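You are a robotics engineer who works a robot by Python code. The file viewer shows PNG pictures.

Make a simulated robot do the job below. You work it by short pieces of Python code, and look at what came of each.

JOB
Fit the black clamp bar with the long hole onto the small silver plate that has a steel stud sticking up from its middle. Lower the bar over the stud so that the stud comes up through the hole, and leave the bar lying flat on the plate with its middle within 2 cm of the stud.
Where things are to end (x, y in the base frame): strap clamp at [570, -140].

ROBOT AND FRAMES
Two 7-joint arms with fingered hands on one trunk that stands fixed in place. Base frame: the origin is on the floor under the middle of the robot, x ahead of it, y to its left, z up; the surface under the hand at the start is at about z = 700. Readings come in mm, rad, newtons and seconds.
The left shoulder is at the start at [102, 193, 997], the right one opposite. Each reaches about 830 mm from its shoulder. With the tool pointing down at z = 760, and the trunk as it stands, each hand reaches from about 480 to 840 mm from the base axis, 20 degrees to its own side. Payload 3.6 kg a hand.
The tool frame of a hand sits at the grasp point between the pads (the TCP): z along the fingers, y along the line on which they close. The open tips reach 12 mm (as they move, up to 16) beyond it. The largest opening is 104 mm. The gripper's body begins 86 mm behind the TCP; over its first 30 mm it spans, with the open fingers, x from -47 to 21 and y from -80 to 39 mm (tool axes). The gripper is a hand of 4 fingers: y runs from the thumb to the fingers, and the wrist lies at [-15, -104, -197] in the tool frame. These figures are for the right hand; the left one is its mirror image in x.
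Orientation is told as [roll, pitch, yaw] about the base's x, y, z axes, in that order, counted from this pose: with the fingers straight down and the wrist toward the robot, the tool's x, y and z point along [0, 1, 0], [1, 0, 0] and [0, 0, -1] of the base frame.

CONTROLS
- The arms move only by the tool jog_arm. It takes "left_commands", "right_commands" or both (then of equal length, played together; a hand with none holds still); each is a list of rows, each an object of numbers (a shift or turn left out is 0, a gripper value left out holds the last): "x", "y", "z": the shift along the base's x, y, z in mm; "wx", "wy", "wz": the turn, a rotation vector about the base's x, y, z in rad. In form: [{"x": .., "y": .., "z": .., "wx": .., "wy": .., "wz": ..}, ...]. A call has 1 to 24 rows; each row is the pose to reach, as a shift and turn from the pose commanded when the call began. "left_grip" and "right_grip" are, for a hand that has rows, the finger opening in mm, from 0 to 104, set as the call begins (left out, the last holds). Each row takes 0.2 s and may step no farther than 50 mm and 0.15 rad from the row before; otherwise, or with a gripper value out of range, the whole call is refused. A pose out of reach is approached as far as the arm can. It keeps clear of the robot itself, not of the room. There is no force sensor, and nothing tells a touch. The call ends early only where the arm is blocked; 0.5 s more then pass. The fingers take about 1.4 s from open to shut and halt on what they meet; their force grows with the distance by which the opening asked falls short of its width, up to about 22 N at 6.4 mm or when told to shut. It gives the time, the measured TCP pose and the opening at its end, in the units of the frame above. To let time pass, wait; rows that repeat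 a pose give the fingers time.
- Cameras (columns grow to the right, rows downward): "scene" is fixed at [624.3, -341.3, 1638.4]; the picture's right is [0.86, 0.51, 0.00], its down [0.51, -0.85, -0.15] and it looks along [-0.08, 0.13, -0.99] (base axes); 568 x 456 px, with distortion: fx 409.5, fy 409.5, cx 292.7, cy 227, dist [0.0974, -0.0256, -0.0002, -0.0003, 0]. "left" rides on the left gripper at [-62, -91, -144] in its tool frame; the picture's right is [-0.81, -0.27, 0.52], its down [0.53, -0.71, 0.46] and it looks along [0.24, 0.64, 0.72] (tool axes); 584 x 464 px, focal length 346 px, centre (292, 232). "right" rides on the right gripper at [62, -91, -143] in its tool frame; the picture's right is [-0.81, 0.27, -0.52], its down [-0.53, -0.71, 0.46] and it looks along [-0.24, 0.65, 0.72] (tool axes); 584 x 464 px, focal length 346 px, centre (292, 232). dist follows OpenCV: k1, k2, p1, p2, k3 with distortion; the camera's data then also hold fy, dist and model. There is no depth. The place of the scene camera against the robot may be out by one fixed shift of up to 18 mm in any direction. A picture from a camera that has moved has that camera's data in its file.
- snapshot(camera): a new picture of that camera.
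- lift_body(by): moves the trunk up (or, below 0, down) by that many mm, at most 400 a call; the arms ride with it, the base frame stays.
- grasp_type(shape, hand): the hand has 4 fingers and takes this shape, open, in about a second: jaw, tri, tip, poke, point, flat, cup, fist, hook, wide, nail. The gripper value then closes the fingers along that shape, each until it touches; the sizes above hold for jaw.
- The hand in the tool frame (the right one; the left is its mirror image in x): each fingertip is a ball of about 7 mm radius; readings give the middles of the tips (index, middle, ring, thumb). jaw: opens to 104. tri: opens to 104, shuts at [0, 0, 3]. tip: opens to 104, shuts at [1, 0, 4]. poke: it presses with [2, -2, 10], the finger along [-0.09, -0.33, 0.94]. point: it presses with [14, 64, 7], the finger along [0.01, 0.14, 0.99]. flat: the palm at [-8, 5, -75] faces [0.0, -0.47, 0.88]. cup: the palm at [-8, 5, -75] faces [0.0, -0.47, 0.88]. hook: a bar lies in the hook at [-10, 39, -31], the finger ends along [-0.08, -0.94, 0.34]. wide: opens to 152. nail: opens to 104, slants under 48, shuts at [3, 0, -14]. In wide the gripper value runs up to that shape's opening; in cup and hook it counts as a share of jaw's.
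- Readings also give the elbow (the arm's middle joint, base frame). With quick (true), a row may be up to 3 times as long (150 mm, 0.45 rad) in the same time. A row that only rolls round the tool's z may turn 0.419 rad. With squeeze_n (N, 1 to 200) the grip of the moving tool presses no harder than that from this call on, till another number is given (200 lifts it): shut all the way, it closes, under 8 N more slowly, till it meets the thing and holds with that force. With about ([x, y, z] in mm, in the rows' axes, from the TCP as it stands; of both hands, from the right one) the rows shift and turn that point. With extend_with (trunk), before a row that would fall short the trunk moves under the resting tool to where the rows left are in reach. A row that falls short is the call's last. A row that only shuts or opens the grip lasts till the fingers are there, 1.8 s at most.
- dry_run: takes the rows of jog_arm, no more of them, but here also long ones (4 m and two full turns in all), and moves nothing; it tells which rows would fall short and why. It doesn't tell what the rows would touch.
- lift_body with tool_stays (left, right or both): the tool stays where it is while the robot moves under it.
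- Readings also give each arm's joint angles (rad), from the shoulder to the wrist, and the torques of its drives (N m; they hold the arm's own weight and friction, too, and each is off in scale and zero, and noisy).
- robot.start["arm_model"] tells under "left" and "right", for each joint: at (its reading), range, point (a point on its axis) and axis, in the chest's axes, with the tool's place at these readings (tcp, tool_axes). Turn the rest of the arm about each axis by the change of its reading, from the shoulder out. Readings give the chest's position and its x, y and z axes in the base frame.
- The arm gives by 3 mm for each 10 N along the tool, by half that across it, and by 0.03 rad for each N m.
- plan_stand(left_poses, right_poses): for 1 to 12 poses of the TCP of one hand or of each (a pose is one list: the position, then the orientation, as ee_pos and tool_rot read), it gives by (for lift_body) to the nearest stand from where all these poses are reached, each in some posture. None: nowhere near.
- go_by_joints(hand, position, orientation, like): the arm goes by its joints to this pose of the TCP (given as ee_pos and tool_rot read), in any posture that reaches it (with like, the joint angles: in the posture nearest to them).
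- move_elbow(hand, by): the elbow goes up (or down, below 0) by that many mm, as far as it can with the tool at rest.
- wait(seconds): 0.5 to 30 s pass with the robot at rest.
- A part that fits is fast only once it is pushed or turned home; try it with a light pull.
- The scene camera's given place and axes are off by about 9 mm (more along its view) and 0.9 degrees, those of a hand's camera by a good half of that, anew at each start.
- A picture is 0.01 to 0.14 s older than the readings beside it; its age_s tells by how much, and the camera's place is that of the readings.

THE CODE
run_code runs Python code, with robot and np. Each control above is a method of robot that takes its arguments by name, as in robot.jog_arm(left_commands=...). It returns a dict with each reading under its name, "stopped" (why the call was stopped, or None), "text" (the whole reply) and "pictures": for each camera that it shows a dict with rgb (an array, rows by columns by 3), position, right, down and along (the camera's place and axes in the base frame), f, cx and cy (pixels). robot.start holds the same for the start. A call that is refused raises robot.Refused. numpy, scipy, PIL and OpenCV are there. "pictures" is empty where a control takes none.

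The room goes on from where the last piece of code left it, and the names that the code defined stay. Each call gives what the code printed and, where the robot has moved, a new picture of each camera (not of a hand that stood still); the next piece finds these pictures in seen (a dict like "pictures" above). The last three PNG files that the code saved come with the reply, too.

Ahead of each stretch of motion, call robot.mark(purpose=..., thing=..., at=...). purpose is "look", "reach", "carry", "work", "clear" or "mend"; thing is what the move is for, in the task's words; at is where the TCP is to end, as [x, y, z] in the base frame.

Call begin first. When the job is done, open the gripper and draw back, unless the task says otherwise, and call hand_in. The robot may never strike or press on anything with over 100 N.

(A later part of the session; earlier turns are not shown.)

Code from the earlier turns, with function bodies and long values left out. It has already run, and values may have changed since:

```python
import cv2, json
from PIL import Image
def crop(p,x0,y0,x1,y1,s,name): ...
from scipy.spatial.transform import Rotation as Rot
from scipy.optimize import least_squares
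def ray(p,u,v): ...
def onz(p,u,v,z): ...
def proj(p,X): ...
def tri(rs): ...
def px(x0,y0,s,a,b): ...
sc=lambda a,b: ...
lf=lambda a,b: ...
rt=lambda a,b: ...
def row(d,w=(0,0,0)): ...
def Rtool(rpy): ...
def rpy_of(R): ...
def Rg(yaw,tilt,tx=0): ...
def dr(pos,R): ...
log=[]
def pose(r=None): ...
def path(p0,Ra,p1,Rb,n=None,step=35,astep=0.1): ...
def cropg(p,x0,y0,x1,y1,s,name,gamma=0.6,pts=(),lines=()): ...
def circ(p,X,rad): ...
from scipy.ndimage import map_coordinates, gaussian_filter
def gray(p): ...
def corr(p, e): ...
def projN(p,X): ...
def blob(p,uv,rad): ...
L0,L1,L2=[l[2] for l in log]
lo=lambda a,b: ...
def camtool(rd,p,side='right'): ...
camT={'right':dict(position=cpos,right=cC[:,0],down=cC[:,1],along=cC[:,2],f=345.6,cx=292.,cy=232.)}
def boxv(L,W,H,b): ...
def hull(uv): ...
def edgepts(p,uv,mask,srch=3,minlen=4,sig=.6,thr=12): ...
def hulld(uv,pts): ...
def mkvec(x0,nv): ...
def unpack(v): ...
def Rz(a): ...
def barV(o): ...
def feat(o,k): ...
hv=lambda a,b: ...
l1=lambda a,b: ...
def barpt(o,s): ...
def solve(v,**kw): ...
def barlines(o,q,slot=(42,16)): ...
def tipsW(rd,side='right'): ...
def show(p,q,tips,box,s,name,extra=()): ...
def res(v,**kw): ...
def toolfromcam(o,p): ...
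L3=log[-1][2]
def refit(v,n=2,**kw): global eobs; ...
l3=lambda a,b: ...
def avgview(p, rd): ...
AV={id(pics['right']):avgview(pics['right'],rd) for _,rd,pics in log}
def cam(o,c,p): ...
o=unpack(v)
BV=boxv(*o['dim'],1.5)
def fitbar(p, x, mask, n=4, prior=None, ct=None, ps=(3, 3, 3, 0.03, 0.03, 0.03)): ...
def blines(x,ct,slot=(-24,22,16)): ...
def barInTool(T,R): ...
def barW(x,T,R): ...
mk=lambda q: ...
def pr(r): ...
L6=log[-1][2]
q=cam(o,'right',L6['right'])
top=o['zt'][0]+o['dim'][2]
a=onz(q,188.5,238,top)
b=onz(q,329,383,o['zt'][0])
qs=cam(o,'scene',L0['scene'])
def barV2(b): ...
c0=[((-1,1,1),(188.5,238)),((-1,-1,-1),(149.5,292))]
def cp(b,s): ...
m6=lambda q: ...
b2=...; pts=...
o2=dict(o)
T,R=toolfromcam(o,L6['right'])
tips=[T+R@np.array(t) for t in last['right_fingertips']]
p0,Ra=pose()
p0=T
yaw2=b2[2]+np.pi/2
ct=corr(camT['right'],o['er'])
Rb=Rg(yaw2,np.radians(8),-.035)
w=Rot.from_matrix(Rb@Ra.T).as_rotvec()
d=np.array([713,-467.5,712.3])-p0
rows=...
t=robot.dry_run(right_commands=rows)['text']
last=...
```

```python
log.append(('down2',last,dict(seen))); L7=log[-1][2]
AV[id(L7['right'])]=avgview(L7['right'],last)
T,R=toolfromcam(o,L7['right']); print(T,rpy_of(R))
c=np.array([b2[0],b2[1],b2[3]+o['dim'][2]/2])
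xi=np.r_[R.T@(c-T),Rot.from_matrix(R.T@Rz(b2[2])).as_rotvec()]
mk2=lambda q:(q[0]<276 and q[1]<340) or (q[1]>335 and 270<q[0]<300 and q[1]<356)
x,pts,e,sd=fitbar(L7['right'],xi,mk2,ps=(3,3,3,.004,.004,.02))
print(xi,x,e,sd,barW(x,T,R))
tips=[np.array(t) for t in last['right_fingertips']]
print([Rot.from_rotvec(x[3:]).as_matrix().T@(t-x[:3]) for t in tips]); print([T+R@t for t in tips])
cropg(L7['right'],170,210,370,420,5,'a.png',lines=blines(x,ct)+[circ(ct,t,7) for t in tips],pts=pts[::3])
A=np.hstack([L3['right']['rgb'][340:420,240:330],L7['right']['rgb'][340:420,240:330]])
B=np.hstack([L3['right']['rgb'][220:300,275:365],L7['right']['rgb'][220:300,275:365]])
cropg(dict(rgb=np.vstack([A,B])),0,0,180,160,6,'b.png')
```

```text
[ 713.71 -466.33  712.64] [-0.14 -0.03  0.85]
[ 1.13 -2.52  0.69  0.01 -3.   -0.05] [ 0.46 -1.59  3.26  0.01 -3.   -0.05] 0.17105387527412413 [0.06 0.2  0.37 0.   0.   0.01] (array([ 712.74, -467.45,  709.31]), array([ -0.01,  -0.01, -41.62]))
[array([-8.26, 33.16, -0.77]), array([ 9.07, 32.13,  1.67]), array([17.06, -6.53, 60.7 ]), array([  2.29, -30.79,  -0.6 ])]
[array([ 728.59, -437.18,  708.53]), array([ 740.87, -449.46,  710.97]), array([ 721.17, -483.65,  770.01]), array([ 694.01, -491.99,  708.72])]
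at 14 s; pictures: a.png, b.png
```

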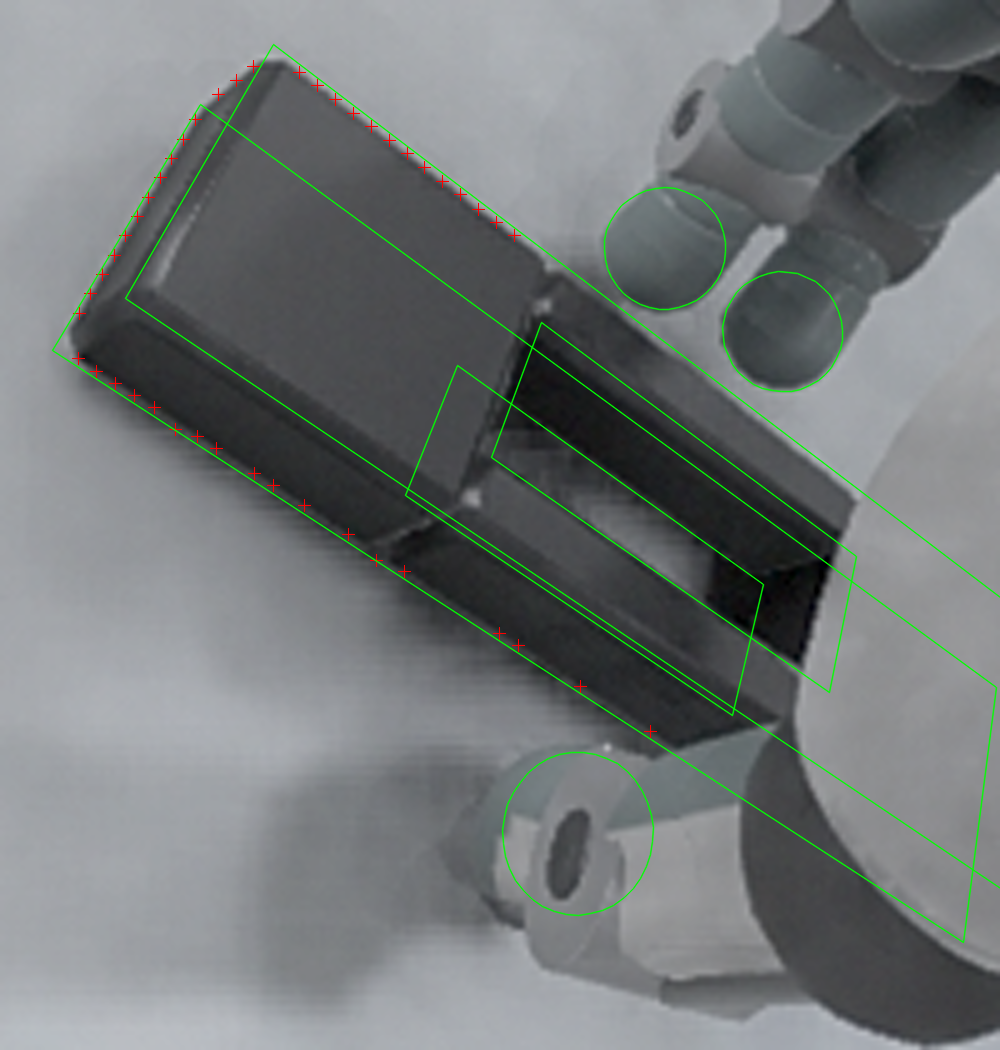

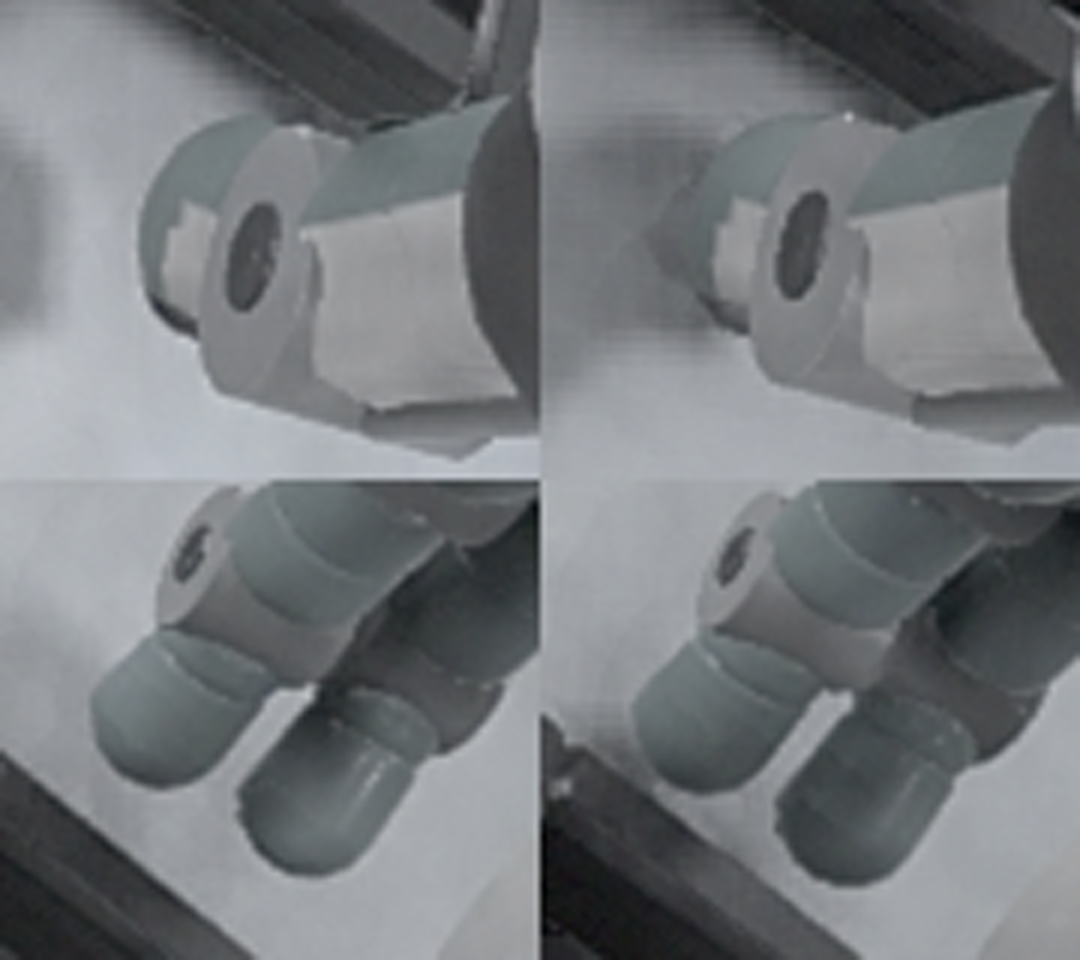

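```python
last=robot.jog_arm(right_commands=[row([0,0,0])],right_grip=0); pr(last)
```

```text
{'stopped': None, 'right_ee_pos': [714.0, -468.8, 714.7], 'right_tool_rot': [-0.144, -0.03, 0.853], 'right_gripper_width': 25.7, 'right_shape': 'tri', 'right_fingertips': [[8.3, 20.7, 3.9], [-8.5, 20.9, 3.9], [-25.5, -6.9, -57.5], [-1.1, -20.1, 2.8]], 'right_joint angles': [-0.442, 2.344, 1.016, 0.415, 2.578, -1.333, -1.382], 'right_joint torques': [13.16, 3.38, 2.45, -0.48, 0.86, 0.28, 0.13], 'right_elbow': [377.7, -395.6, 876.6], "right joints allow a turn about the tool's z of": [2.618, 0.0]}
at 16 s; pictures: scene, right
```

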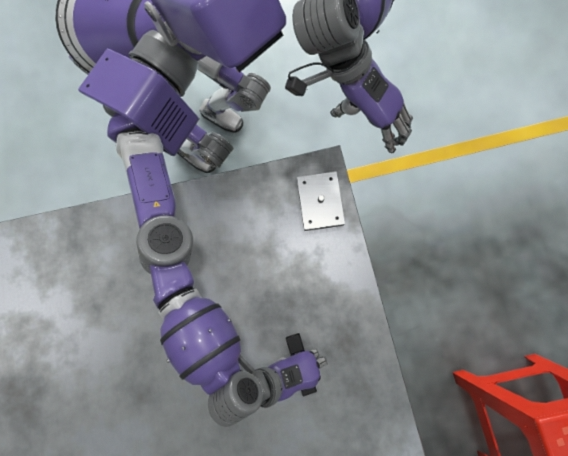

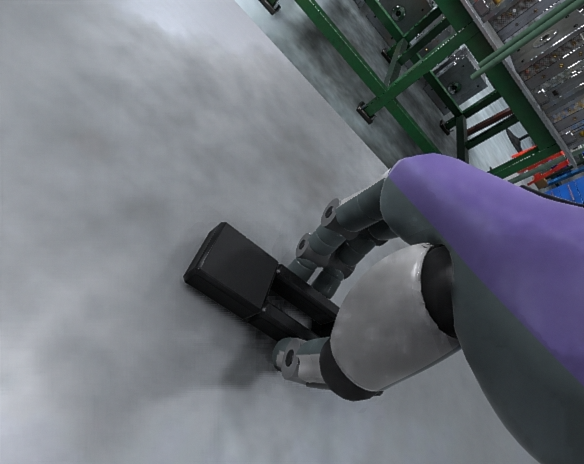

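```python
log.append(('grip2',last,dict(seen))); L8=log[-1][2]
robot.mark(purpose='carry',thing='black clamp bar',at=[567,-144,743])
last=robot.jog_arm(right_commands=[row([0,0,3]),row([-.5,.5,6.5]),row([-1,1,9])]); pr(last); print(last['clock'],last['pictures'].keys())
shots=[]
for i in range(3):
    s=robot.snapshot(camera='right'); shots.append(s['pictures']['right']); print({k:s[k] for k in s if k!='pictures'})
```

```text
{'stopped': None, 'right_ee_pos': [711.3, -466.6, 720.3], 'right_tool_rot': [-0.144, -0.033, 0.853], 'right_gripper_width': 23.4, 'right_shape': 'tri', 'right_fingertips': [[9.2, 20.6, 3.9], [-8.6, 20.9, 3.9], [-24.7, -5.1, -65.0], [0.1, -19.8, 2.4]], 'right_joint angles': [-0.428, 2.342, 1.016, 0.421, 2.573, -1.342, -1.375], 'right_joint torques': [16.29, 3.78, 3.4, -1.77, 1.0, 0.34, 0.09], 'right_elbow': [381.0, -396.3, 880.7], "right joints allow a turn about the tool's z of": [2.618, 0.0]}
17.0 dict_keys([])
{'stopped': None, 'text': 'taken', 'taken': ''}
{'stopped': None, 'text': 'taken', 'taken': ''}
{'stopped': None, 'text': 'taken', 'taken': ''}
at 17 s; pictures: scene, right
```

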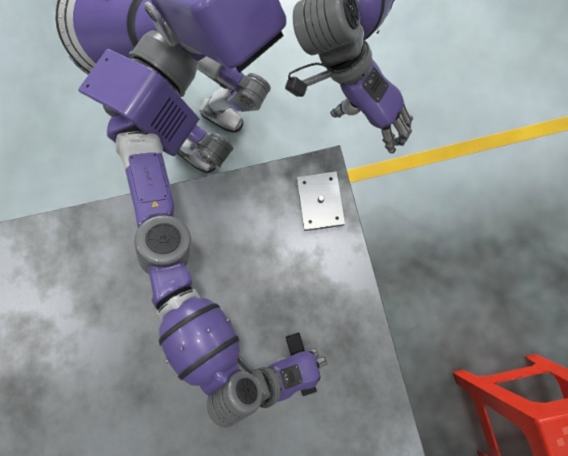

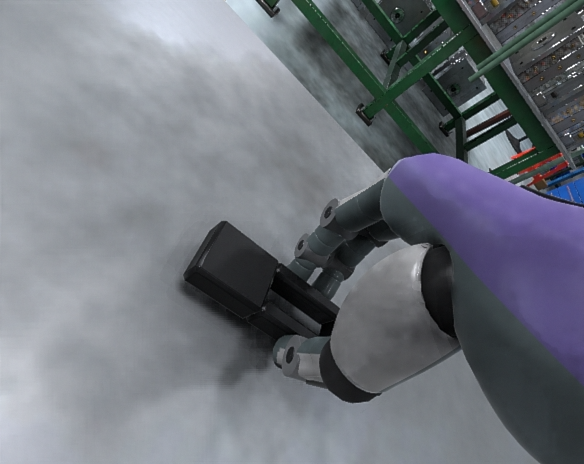

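```python
log.append(('lift2',last,dict(seen))); L9=log[-1][2]
mk3=lambda q:(q[0]<274 and q[1]<338)
x8,pts,e,sd=fitbar(L8['right'],x,mk3); print('grip',x8,e,barW(x8,*pose(log[-2][1])))
for p in shots+[L9['right']]:
    x9,pts,e,sd=fitbar(p,x8,mk3); print(x9,e,barW(x9,*pose()),p['age_s'])
A=np.hstack([L8['right']['rgb'][200:410,170:370],L9['right']['rgb'][200:410,170:370]])
cropg(dict(rgb=A),0,0,400,210,4,'a.png',gamma=.5)
```

```text
grip [ 0.68 -1.63  3.23  0.   -3.   -0.05] 0.28854513851076075 (array([ 712.83, -469.81,  711.36]), array([ -0.08,  -0.03, -41.37]))
[ 0.98 -0.78  3.95  0.01 -2.99 -0.05] 0.11250152457189189 (array([ 710.57, -466.82,  716.22]), array([  0.15,   0.22, -41.55])) 0.122
[ 0.98 -0.8   3.93  0.01 -2.99 -0.05] 0.1013064376748618 (array([ 710.56, -466.83,  716.25]), array([  0.17,   0.16, -41.59])) 0.122
[ 0.98 -0.8   3.91  0.01 -2.99 -0.04] 0.10325607564682338 (array([ 710.55, -466.84,  716.27]), array([  0.2 ,   0.16, -41.58])) 0.122
[ 0.98 -0.81  3.93  0.01 -2.99 -0.05] 0.11168367821641295 (array([ 710.55, -466.84,  716.25]), array([  0.16,   0.2 , -41.58])) 0.122
at 17 s; pictures: a.png
```

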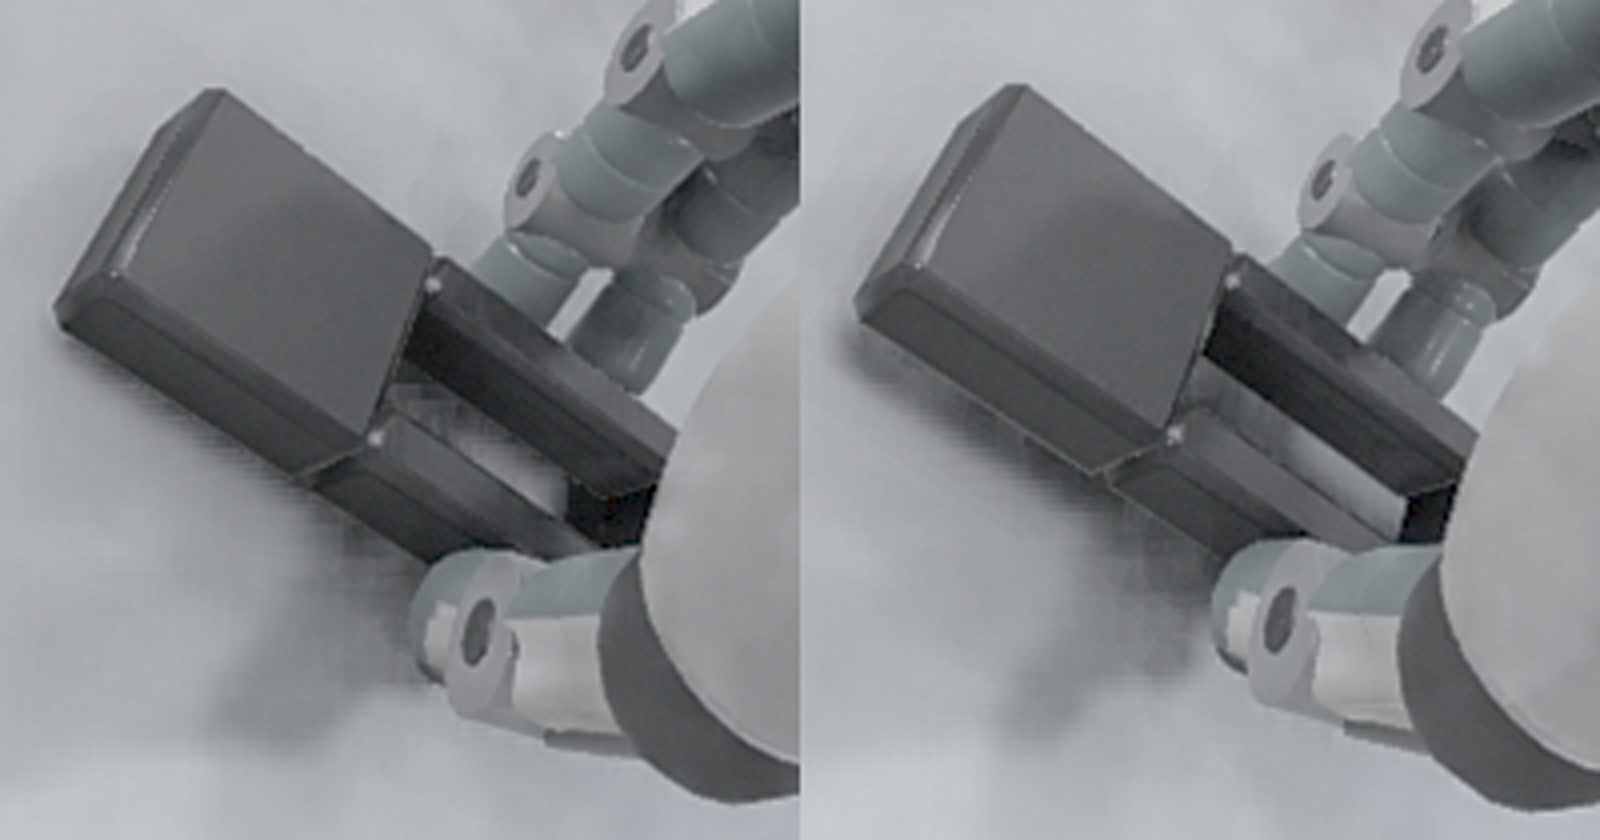

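```python
last=robot.wait(seconds=1.5); pr(last)
p=robot.snapshot(camera='right')['pictures']['right']
x10,pts,e,sd=fitbar(p,x9,mk3); print(x9,x10,e,barW(x10,*pose()))
A=np.hstack([L9['right']['rgb'][200:410,170:370],p['rgb'][200:410,170:370]])
cropg(dict(rgb=A),0,0,400,210,4,'a.png',gamma=.5)
```

```text
{'stopped': None, 'right_ee_pos': [711.4, -466.3, 720.2], 'right_tool_rot': [-0.143, -0.034, 0.854], 'right_gripper_width': 23.5, 'right_shape': 'tri', 'right_fingertips': [[9.2, 20.6, 3.9], [-8.6, 20.9, 3.9], [-24.7, -5.1, -65.0], [0.1, -19.8, 2.4]], 'right_joint angles': [-0.428, 2.344, 1.016, 0.421, 2.574, -1.342, -1.375], 'right_joint torques': [16.82, 3.1, 3.44, -1.54, 0.97, 0.43, 0.15], 'right_elbow': [381.0, -396.3, 880.7]}
[ 0.98 -0.81  3.93  0.01 -2.99 -0.05] [ 0.88 -0.91  3.97  0.01 -2.99 -0.04] 0.13256197024640737 (array([ 710.66, -466.68,  716.11]), array([  0.44,   0.56, -41.64]))
at 19 s; pictures: scene, a.png
```

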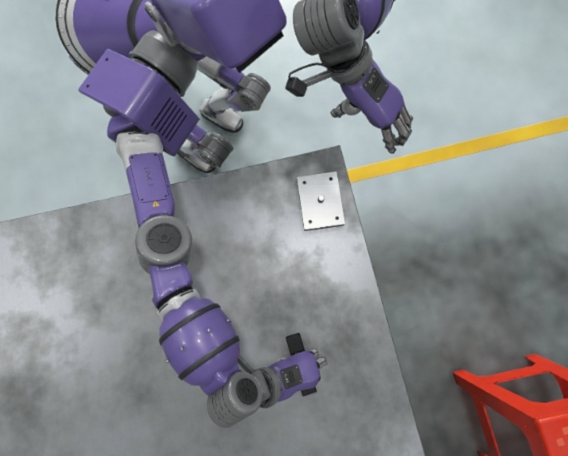

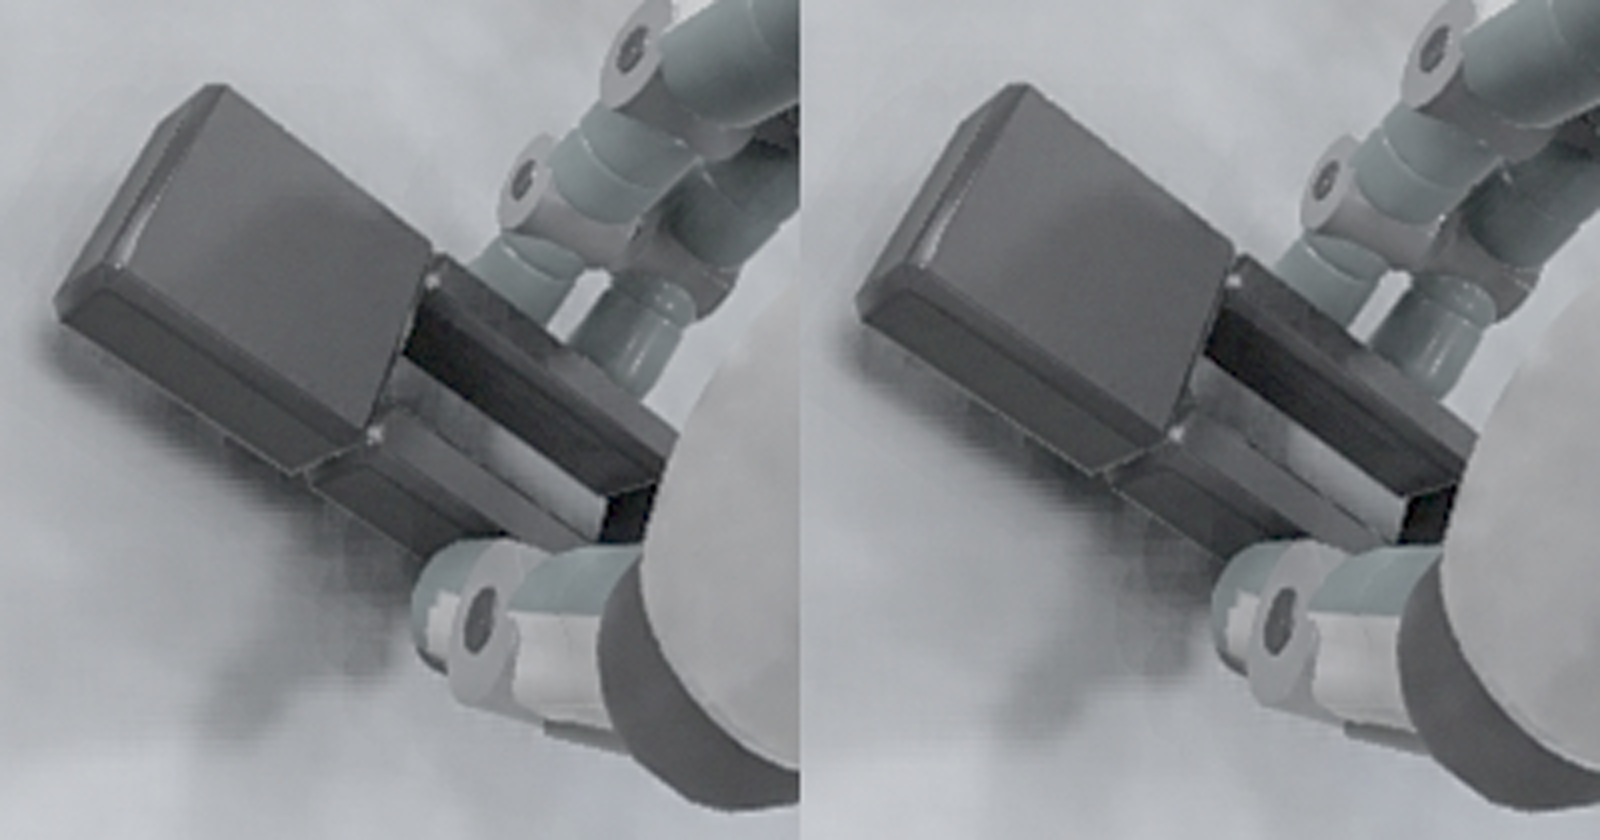

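```python
p0,Ra=pose(); xb=x10.copy()
dyaw=o['plate'][2]-np.radians(-41.6); Rb=Rz(dyaw)@Ra; print(dyaw)
def viewat(T,R):
    q=dict(ct); q['position']=T+R@ct['position']
    for k in('right','down','along'): q[k]=R@ct[k]
    return q
ims=[]
trav=np.array([566.4,-144.4])-p0[:2]; trav/=np.linalg.norm(trav)
for s,z in ((100,782),(70,782),(0,771)):
    T=np.r_[np.array([566.4,-144.4])-s*trav,z]; q=viewat(T,Rb)
    im=p['rgb'].copy()
    cv2.polylines(im,[np.int32([proj(q,feat(o,k)) for k in('cA','cB','cC','cD')])],True,(0,255,0))
    for k in ('A','B','C','D','stud'): cv2.circle(im,tuple(int(a) for a in proj(q,feat(o,k))),6 if k!='stud' else 12,(255,0,0))
    ims.append(im)
Image.fromarray(np.hstack(ims)).save('a.png')
```

```text
-0.16087589283323667
at 19 s; pictures: a.png
```

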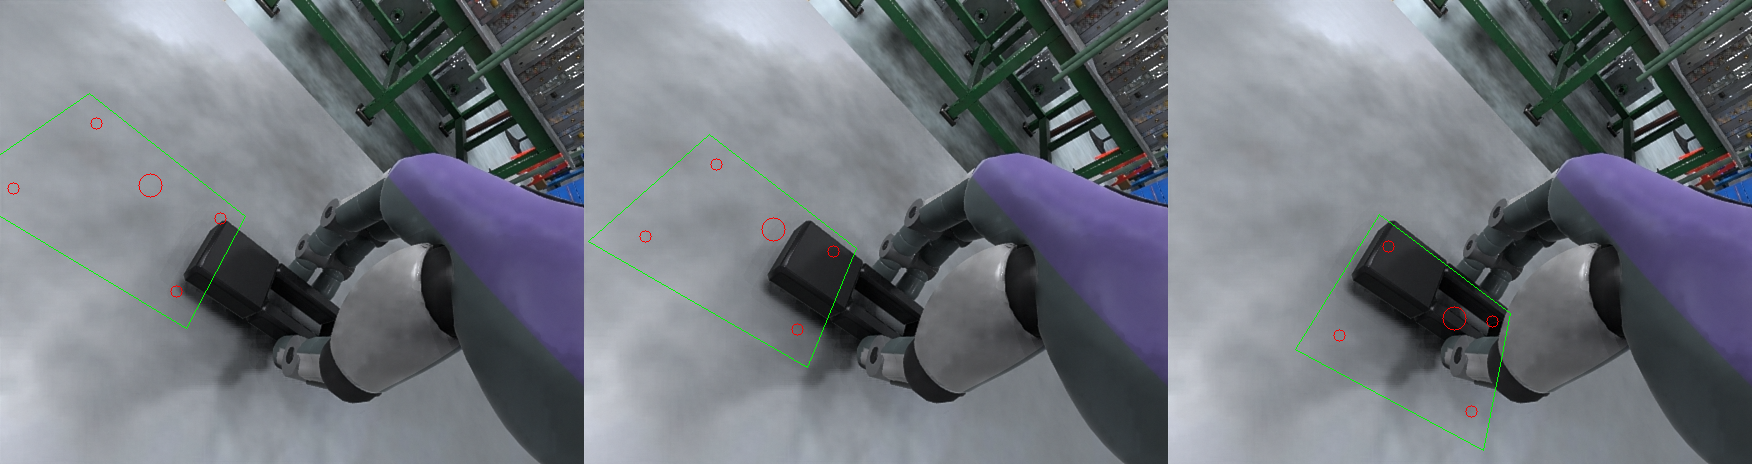

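```python
tgt=np.r_[np.array([566.4,-144.4])-106*trav,780]; d=tgt-p0; n=13
rows=[]
for i in range(1,n+1):
    t=i/n; s=3*t*t-2*t**3
    rows.append(row(d*[s,s,min(1,s*1.05+.03*np.sin(np.pi*t))],(0,0,dyaw*s)))
more=[row(np.array(q)-p0,(0,0,dyaw)) for q in ([566.4,-144.4,772],[566.4,-144.4,740])]
t=robot.dry_run(right_commands=rows+more)['text']; print(tgt,t)
if t.startswith('every'):
    robot.mark(purpose='carry',thing='black clamp bar',at=[567,-144,742])
    last=robot.jog_arm(right_commands=rows); pr(last)
```

```text
[ 609.93 -241.05  780.  ] every row is in reach
right fingertips at the last pose, as now bent (base frame): [[578.0, -124.0, 737.0], [589.0, -138.0, 739.0], [571.0, -161.0, 809.0], [552.0, -157.0, 737.0]]
{'stopped': None, 'right_ee_pos': [610.7, -241.6, 781.1], 'right_tool_rot': [-0.141, -0.033, 0.692], 'right_gripper_width': 23.5, 'right_shape': 'tri', 'right_fingertips': [[9.2, 20.6, 3.9], [-8.6, 20.9, 3.9], [-25.1, -3.5, -65.7], [-0.3, -20.2, 2.8]], 'right_joint angles': [0.183, 2.091, 0.883, 1.834, 1.915, -0.937, -0.065], 'right_joint torques': [12.13, 6.59, 7.01, -2.74, 0.06, 1.01, 0.12], 'right_elbow': [270.2, -452.2, 948.4], "right joints allow a turn about the tool's z of": [2.094, -1.745]}
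at 22 s; pictures: scene, right
```

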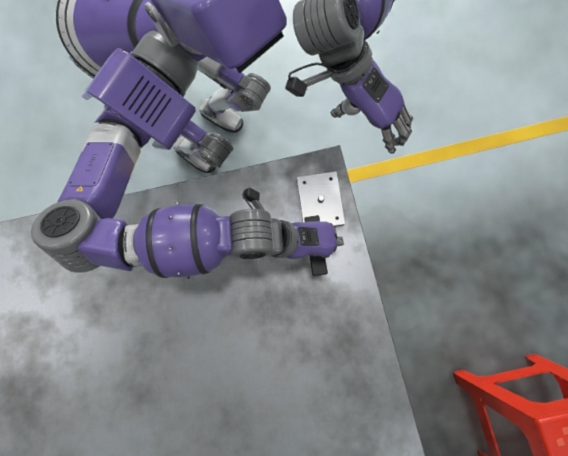

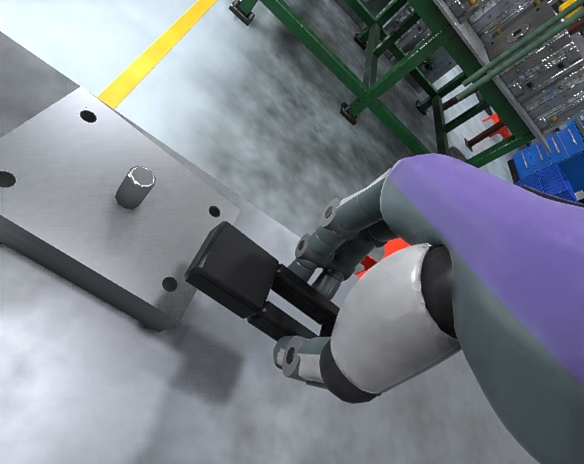

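```python
log.append(('near',last,dict(seen))); L10=log[-1][2]
L10['left']=robot.snapshot(camera='left')['pictures']['left']
Image.fromarray(L10['left']['rgb']).save('c.png')
cropg(L10['right'],105,155,170,220,14,'a.png',gamma=.9)
cropg(L10['right'],0,70,260,345,4,'b.png',gamma=.9)
x11,pts,e,sd=fitbar(L10['right'],x10,mk3); print(x10,x11,e,barW(x11,*pose()))
```

```text
[ 0.88 -0.91  3.97  0.01 -2.99 -0.04] [ 0.71 -1.48  3.4   0.01 -2.98 -0.04] 0.0916067170140003 (array([ 609.51, -242.29,  777.58]), array([  0.33,   0.92, -50.66]))
at 22 s; pictures: c.png, a.png, b.png
```

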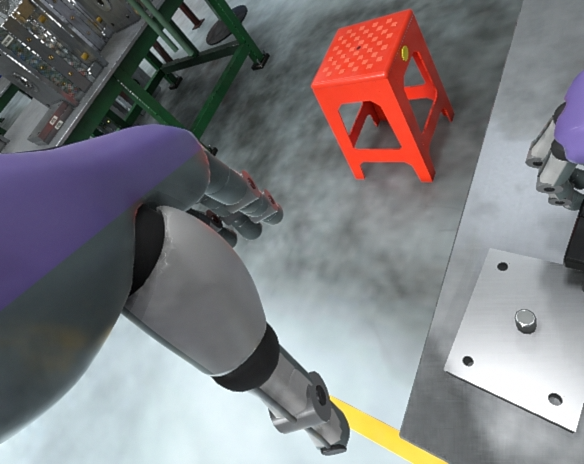

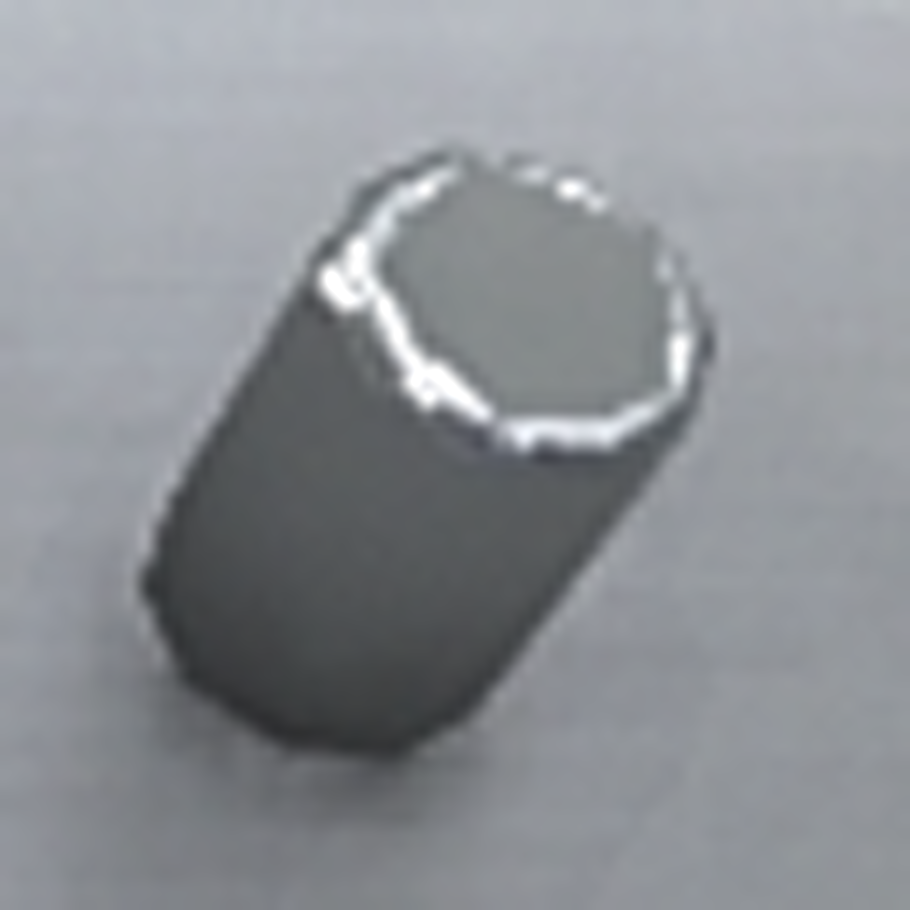

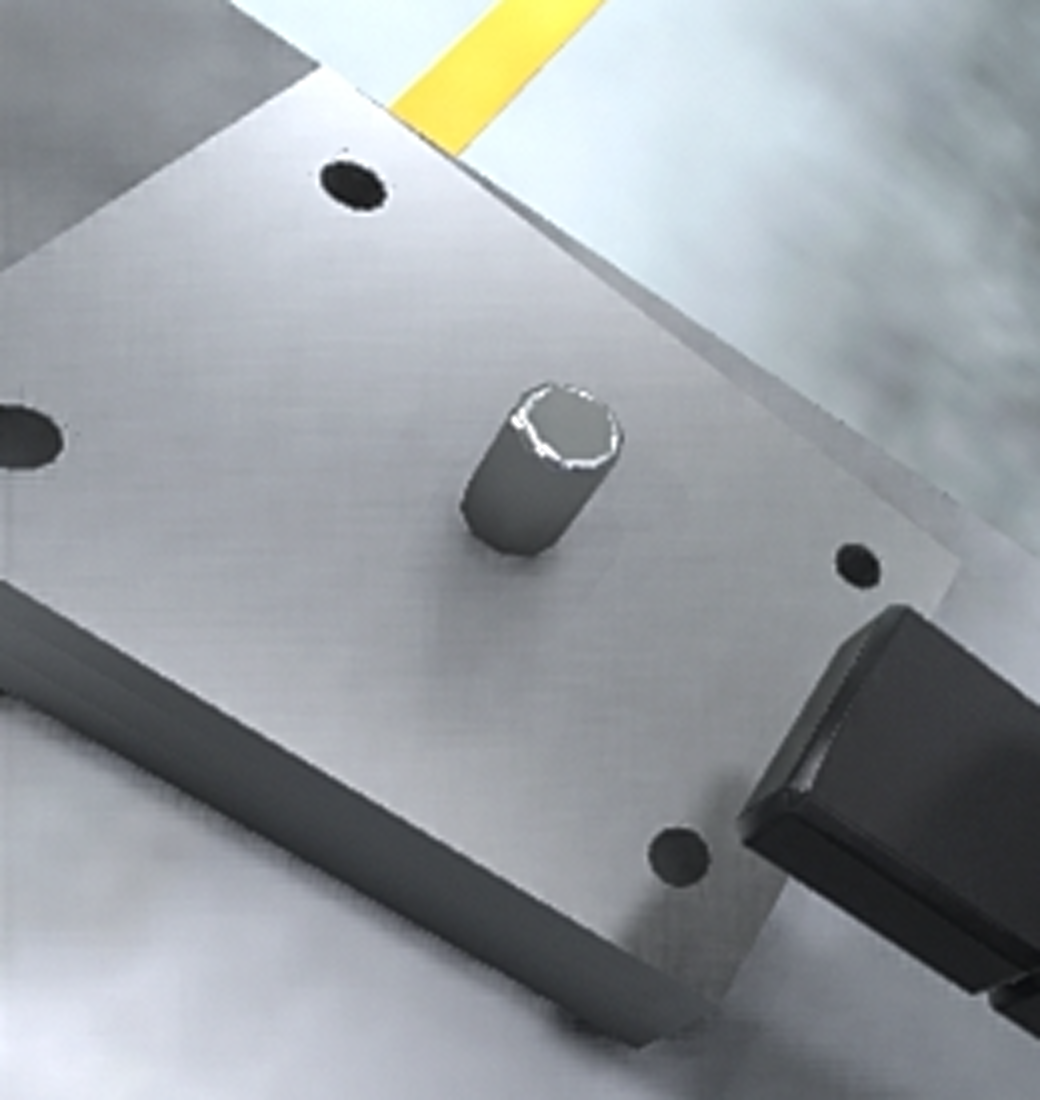

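```python
def curve_edges(p,uv,mask,sign=0,srch=3,thr=5,sig=.6):
    # uv: polyline of model points; returns (index, found point, normal)
    g=gaussian_filter(gray(p),sig); tg=np.gradient(uv,axis=0); tg/=np.linalg.norm(tg,axis=1)[:,None]
    N=np.c_[tg[:,1],-tg[:,0]]; out=[]
    ds=np.arange(-srch,srch+.01,.1)
    for i,(q,n) in enumerate(zip(uv,N)):
        if not(srch+1<q[0]<g.shape[1]-srch-2 and srch+1<q[1]<g.shape[0]-srch-2) or not mask(q): continue
        pr_=map_coordinates(g,[q[1]+ds*n[1],q[0]+ds*n[0]],order=3,mode='nearest',prefilter=True) if False else map_coordinates(spl(p,g),[q[1]+ds*n[1],q[0]+ds*n[0]],order=3,mode='nearest',prefilter=False)
        gr=np.abs(np.gradient(pr_,.1)); k=gr.argmax()
        if gr[k]>thr and 0<k<len(ds)-1: out.append((i,*(q+ds[k]*n),*n))
    return np.array(out).reshape(-1,5)
from scipy.ndimage import spline_filter
_sp={}
def spl(p,g):
    k=id(p['rgb'])
    if k not in _sp: _sp[k]=(spline_filter(g,3),p['rgb'])
    return _sp[k][0]
th=np.linspace(0,2*np.pi,24,endpoint=False)
def plate_curves(m):
    a,b,ha,hb,rh=m[:5]; C=[]
    for sx,sy in((-1,-1),(-1,1),(1,1),(1,-1)): C.append(np.c_[sx*ha+rh*np.cos(th),sy*hb+rh*np.sin(th),0*th])
    cs=[(-a,-b),(-a,b),(a,b),(a,-b),(-a,-b)]; s=np.linspace(.05,.95,40)[:,None]
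    for u,w in zip(cs[:-1],cs[1:]): C.append(np.c_[np.array(u)*(1-s)+np.array(w)*s,0*s])
    return C
def studV(m):
    sx,sy,rs,hs=m[5:9]; t=np.linspace(0,2*np.pi,36,endpoint=False)
    return np.vstack([np.c_[sx+r*np.cos(t),sy+r*np.sin(t),z+0*t] for r,z in((rs,0),(rs,hs-1),(rs-1,hs))])
def tf(x,V): return V@Rot.from_rotvec(x[3:6]).as_matrix().T+x[:3]
def occl(p):
    pass
def fitplate(p,cq,x,m,mask,freem=False,stud=True,n=4,rs=.02,srch0=6):
    x=np.array(x,float); m=np.array(m,float); xp=x.copy(); m0=m.copy()
    for it in range(n):
        sr=srch0 if it==0 else (3 if it==1 else 2)
        E=[curve_edges(p,projN(cq,tf(x,c)),mask,srch=sr) for c in plate_curves(m)]
        SP=edgepts(p,projN(cq,tf(x,studV(m))),lambda q:True,srch=sr,minlen=3.2,thr=6) if stud else []
        def f(z):
            x=z[:6]; mm=z[6:] if freem else m; r=[]
            for c,e in zip(plate_curves(mm),E):
                if len(e): r.append(((projN(cq,tf(x,c[e[:,0].astype(int)]))-e[:,1:3])*e[:,3:5]).sum(1)/.4)
            if len(SP): r.append(hulld(projN(cq,tf(x,studV(mm))),SP)/.4)
            r.append((Rot.from_rotvec(x[3:])*Rot.from_rotvec(xp[3:]).inv()).as_rotvec()/rs)
            if freem: r.append((mm-m0)/np.array([.5,.5,.01,.01,1,.3,.3,2,2]))
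            return np.concatenate(r)
        s=least_squares(f,np.r_[x,m] if freem else x,x_scale='jac',loss='cauchy')
        x=s.x[:6]; m=s.x[6:] if freem else m
    return x,m,E,SP,np.median(np.abs(s.fun))*.4,np.sqrt(np.diag(np.linalg.inv(s.jac.T@s.jac)))
T,R=pose()
c=np.array([o['plate'][0],o['plate'][1],o['zt'][0]+o['pd'][4]])
xp=np.r_[R.T@(c-T),Rot.from_matrix(R.T@Rz(o['plate'][2])).as_rotvec()]
m=np.array([60,45,45,30,4.5,0,0,7,24.])
hs_={(-1,-1):(4,179),(-1,1):(88,116),(1,1):(214,211),(1,-1):(169.3,283.7)}
xp0=xp.copy()
xp=least_squares(lambda x:np.r_[np.concatenate([proj(ct,tf(x,np.array([k[0]*45,k[1]*30,0.])))-uv for k,uv in hs_.items()]),(x[3:]-xp0[3:])/.005],xp).x
def barmask(x,cq,pad=4):
    _,Eq=hull(projN(cq,tf(x,BV))); return lambda q:(Eq[:,:2]@q+Eq[:,2]).max()>pad
bm=barmask(x11,ct)
xp,m,E,SP,e,sd=fitplate(L10['right'],ct,xp,m,bm,freem=True,srch0=3)
print(xp0,xp,m,e,sd,[len(a) for a in E],len(SP)); print(barW(xp,T,R))
def plines(x,m,cq): return [projN(cq,tf(x,np.vstack([c,c[:1]]) if i<4 else c)) for i,c in enumerate(plate_curves(m))]+[np.vstack([h,h[:1]]) for h in [hull(projN(cq,tf(x,studV(m))))[0]]]
cropg(L10['right'],0,70,260,345,4,'b.png',gamma=.9,lines=plines(xp,m,ct))
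cropg(L10['right'],105,155,170,220,14,'a.png',gamma=.9,lines=plines(xp,m,ct)+[projN(ct,tf(xp,studV(m)[72:]))],pts=SP)
```

```text
[109.04  26.34  34.63   0.01  -3.    -0.05] [108.35  26.55  35.74   0.01  -3.    -0.05] [60.07 45.08 45.   30.    4.2   0.02  0.    6.9  24.  ] 0.09731993768195935 [0.05 0.1  0.18 0.   0.   0.   0.07 0.07 0.01 0.01 0.03 0.07 0.3  0.04 2.  ] [12, 24, 24, 24, 26, 35, 12, 30] 30
(array([ 567.17, -144.87,  731.4 ]), array([  0.05,  -0.09, -50.68]))
at 22 s; pictures: b.png, a.png
```

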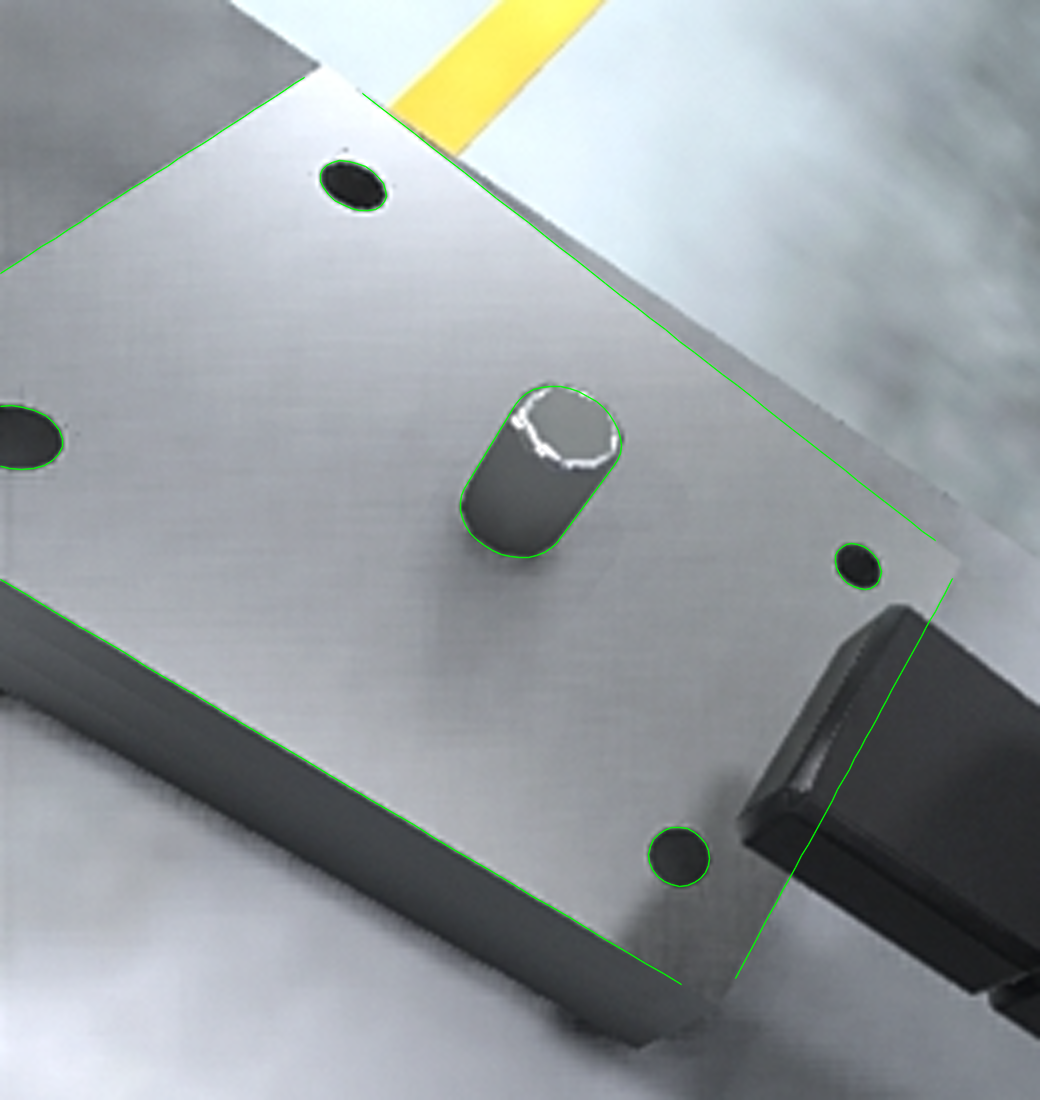

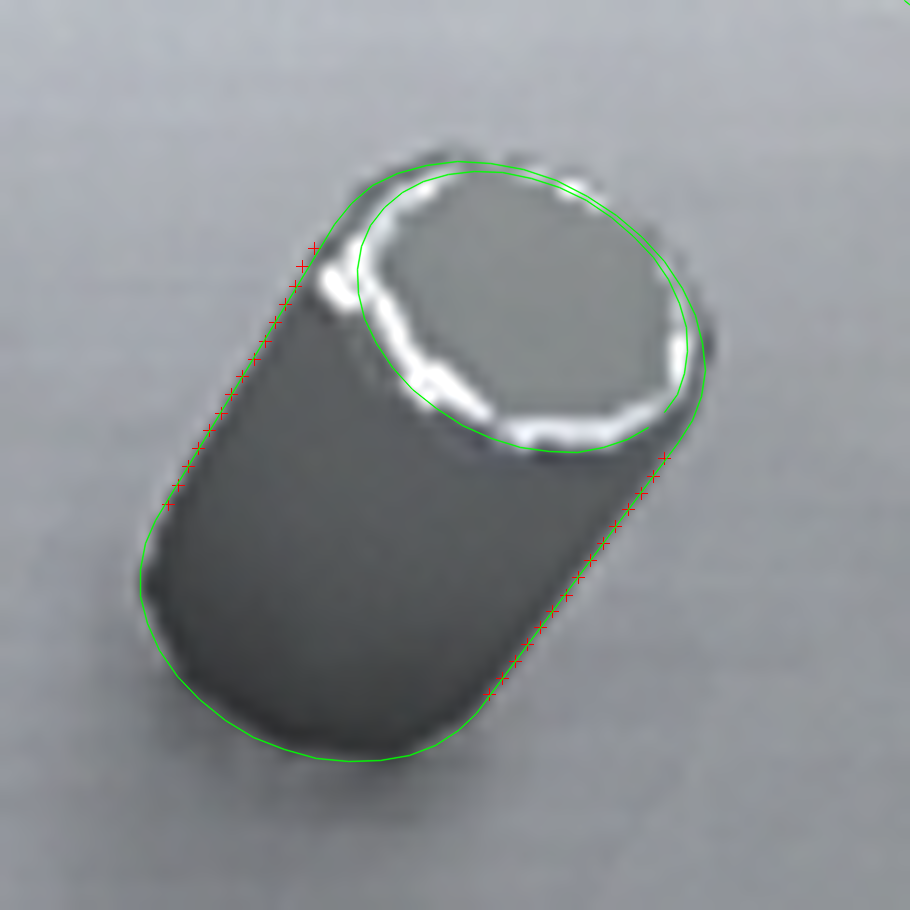

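```python
xp10=xp.copy()
def rel(xb,xp):
    Rp=Rot.from_rotvec(xp[3:]).as_matrix(); Rb_=Rot.from_rotvec(xb[3:]).as_matrix()
    return Rp.T@(xb[:3]-xp[:3]), Rot.from_matrix(Rp.T@Rb_).as_euler('xyz',degrees=True)
print(rel(x11,xp))
T,R=pose(); Rpw=R@Rot.from_rotvec(xp[3:]).as_matrix()
xbm=x11.copy(); xbm[:3]=(x11[:3]*2+x10[:3])/3
pos,ang=rel(xbm,xp)
d=Rpw@(np.array([0,0,24+5+7.35])-pos); w=Rpw@np.radians([0,-.7,0]); print(d,w)
n=8; rows=[]
for i in range(1,n+1):
    t=i/n; s=3*t*t-2*t**3
    rows.append(row(d*[s,s,s*s],w*s))
last=robot.jog_arm(right_commands=rows); pr(last)
```

```text
(array([102.27, -28.94,  46.05]), array([0.28, 1.01, 0.02]))
[-42.53  97.3   -9.65] [-0.01 -0.01 -0.  ]
{'stopped': None, 'right_ee_pos': [567.5, -142.7, 771.8], 'right_tool_rot': [-0.15, -0.037, 0.691], 'right_gripper_width': 23.3, 'right_shape': 'tri', 'right_fingertips': [[9.2, 20.3, 3.7], [-7.7, 20.5, 4.3], [-25.1, -3.5, -65.7], [-2.5, -21.1, 3.3]], 'right_joint angles': [0.246, 2.253, 0.869, 2.089, 1.758, -0.827, 0.377], 'right_joint torques': [10.58, 3.83, 6.35, -3.1, -0.28, 0.97, 0.13], 'right_elbow': [286.4, -421.4, 989.8], "right joints allow a turn about the tool's z of": [1.396, -1.745]}
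at 24 s; pictures: scene, right
```

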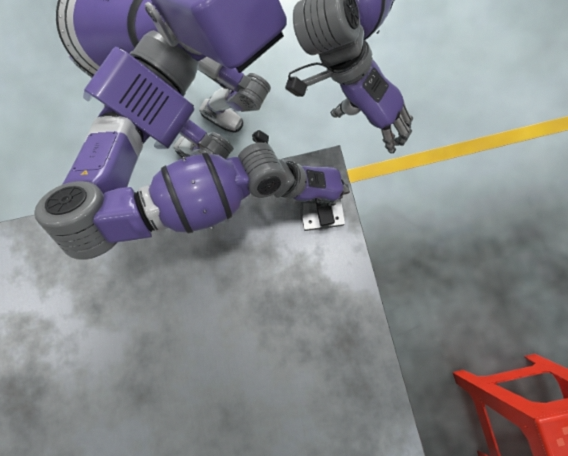

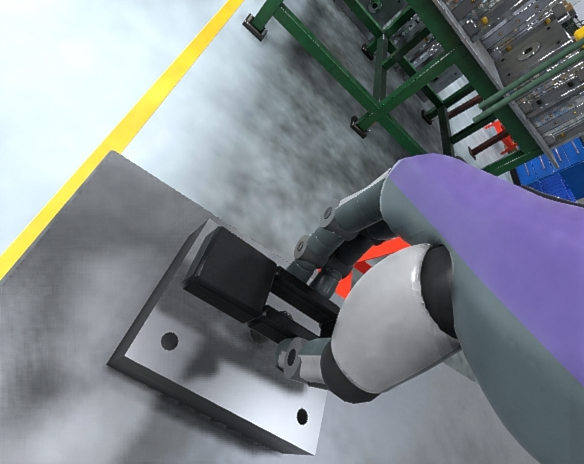

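```python
log.append(('over',last,dict(seen))); L11=log[-1][2]
L11['left']=robot.snapshot(camera='left')['pictures']['left']
mk4=lambda q:(q[0]<272 and q[1]<325)
x12,pts,e,sd=fitbar(L11['right'],x11,mk4,n=5); print(x11,x12,e,sd,barW(x12,*pose()))
T,R=pose(); Tn,Rn=pose(log[-2][1])
c=Tn+Rn@xp10[:3]; xp=np.r_[R.T@(c-T),Rot.from_matrix(R.T@Rn@Rot.from_rotvec(xp10[3:]).as_matrix()).as_rotvec()]
bm=barmask(x12,ct)
pm=lambda q:bm(q) and (q[0]<262 or q[1]>396)
xp,_,E,SP,e,sd=fitplate(L11['right'],ct,xp,m,pm,stud=False,rs=.005)
print(xp,e,sd,[len(a) for a in E],barW(xp,T,R)); print('rel',rel(x12,xp))
cropg(L11['right'],110,205,360,464,4,'a.png',gamma=.55,lines=plines(xp,m,ct)+blines(x12,ct),pts=pts[::3])
cropg(L11['left'],420,200,584,464,4,'b.png',gamma=.7)
cropg(L11['right'],170,205,370,410,5,'c.png',gamma=.5)
```

```text
[ 0.71 -1.48  3.4   0.01 -2.98 -0.04] [ 0.54 -2.04  3.34 -0.08 -2.99 -0.04] 0.20876127654381993 [0.09 0.46 0.88 0.01 0.01 0.04] (array([ 566.01, -143.89,  768.35]), array([  0.26,   0.12, -47.62]))
[ 5.37 -3.61 39.21  0.   -2.99 -0.06] 0.09945446134145422 [0.06 0.06 0.31 0.   0.   0.01] [24, 0, 0, 24, 40, 0, 14, 40] (array([ 566.2 , -144.49,  732.12]), array([  0.01,  -0.13, -50.75]))
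rel (array([-0.51,  0.23, 36.23]), array([0.26, 0.25, 3.13]))
at 24 s; pictures: a.png, b.png, c.png
```

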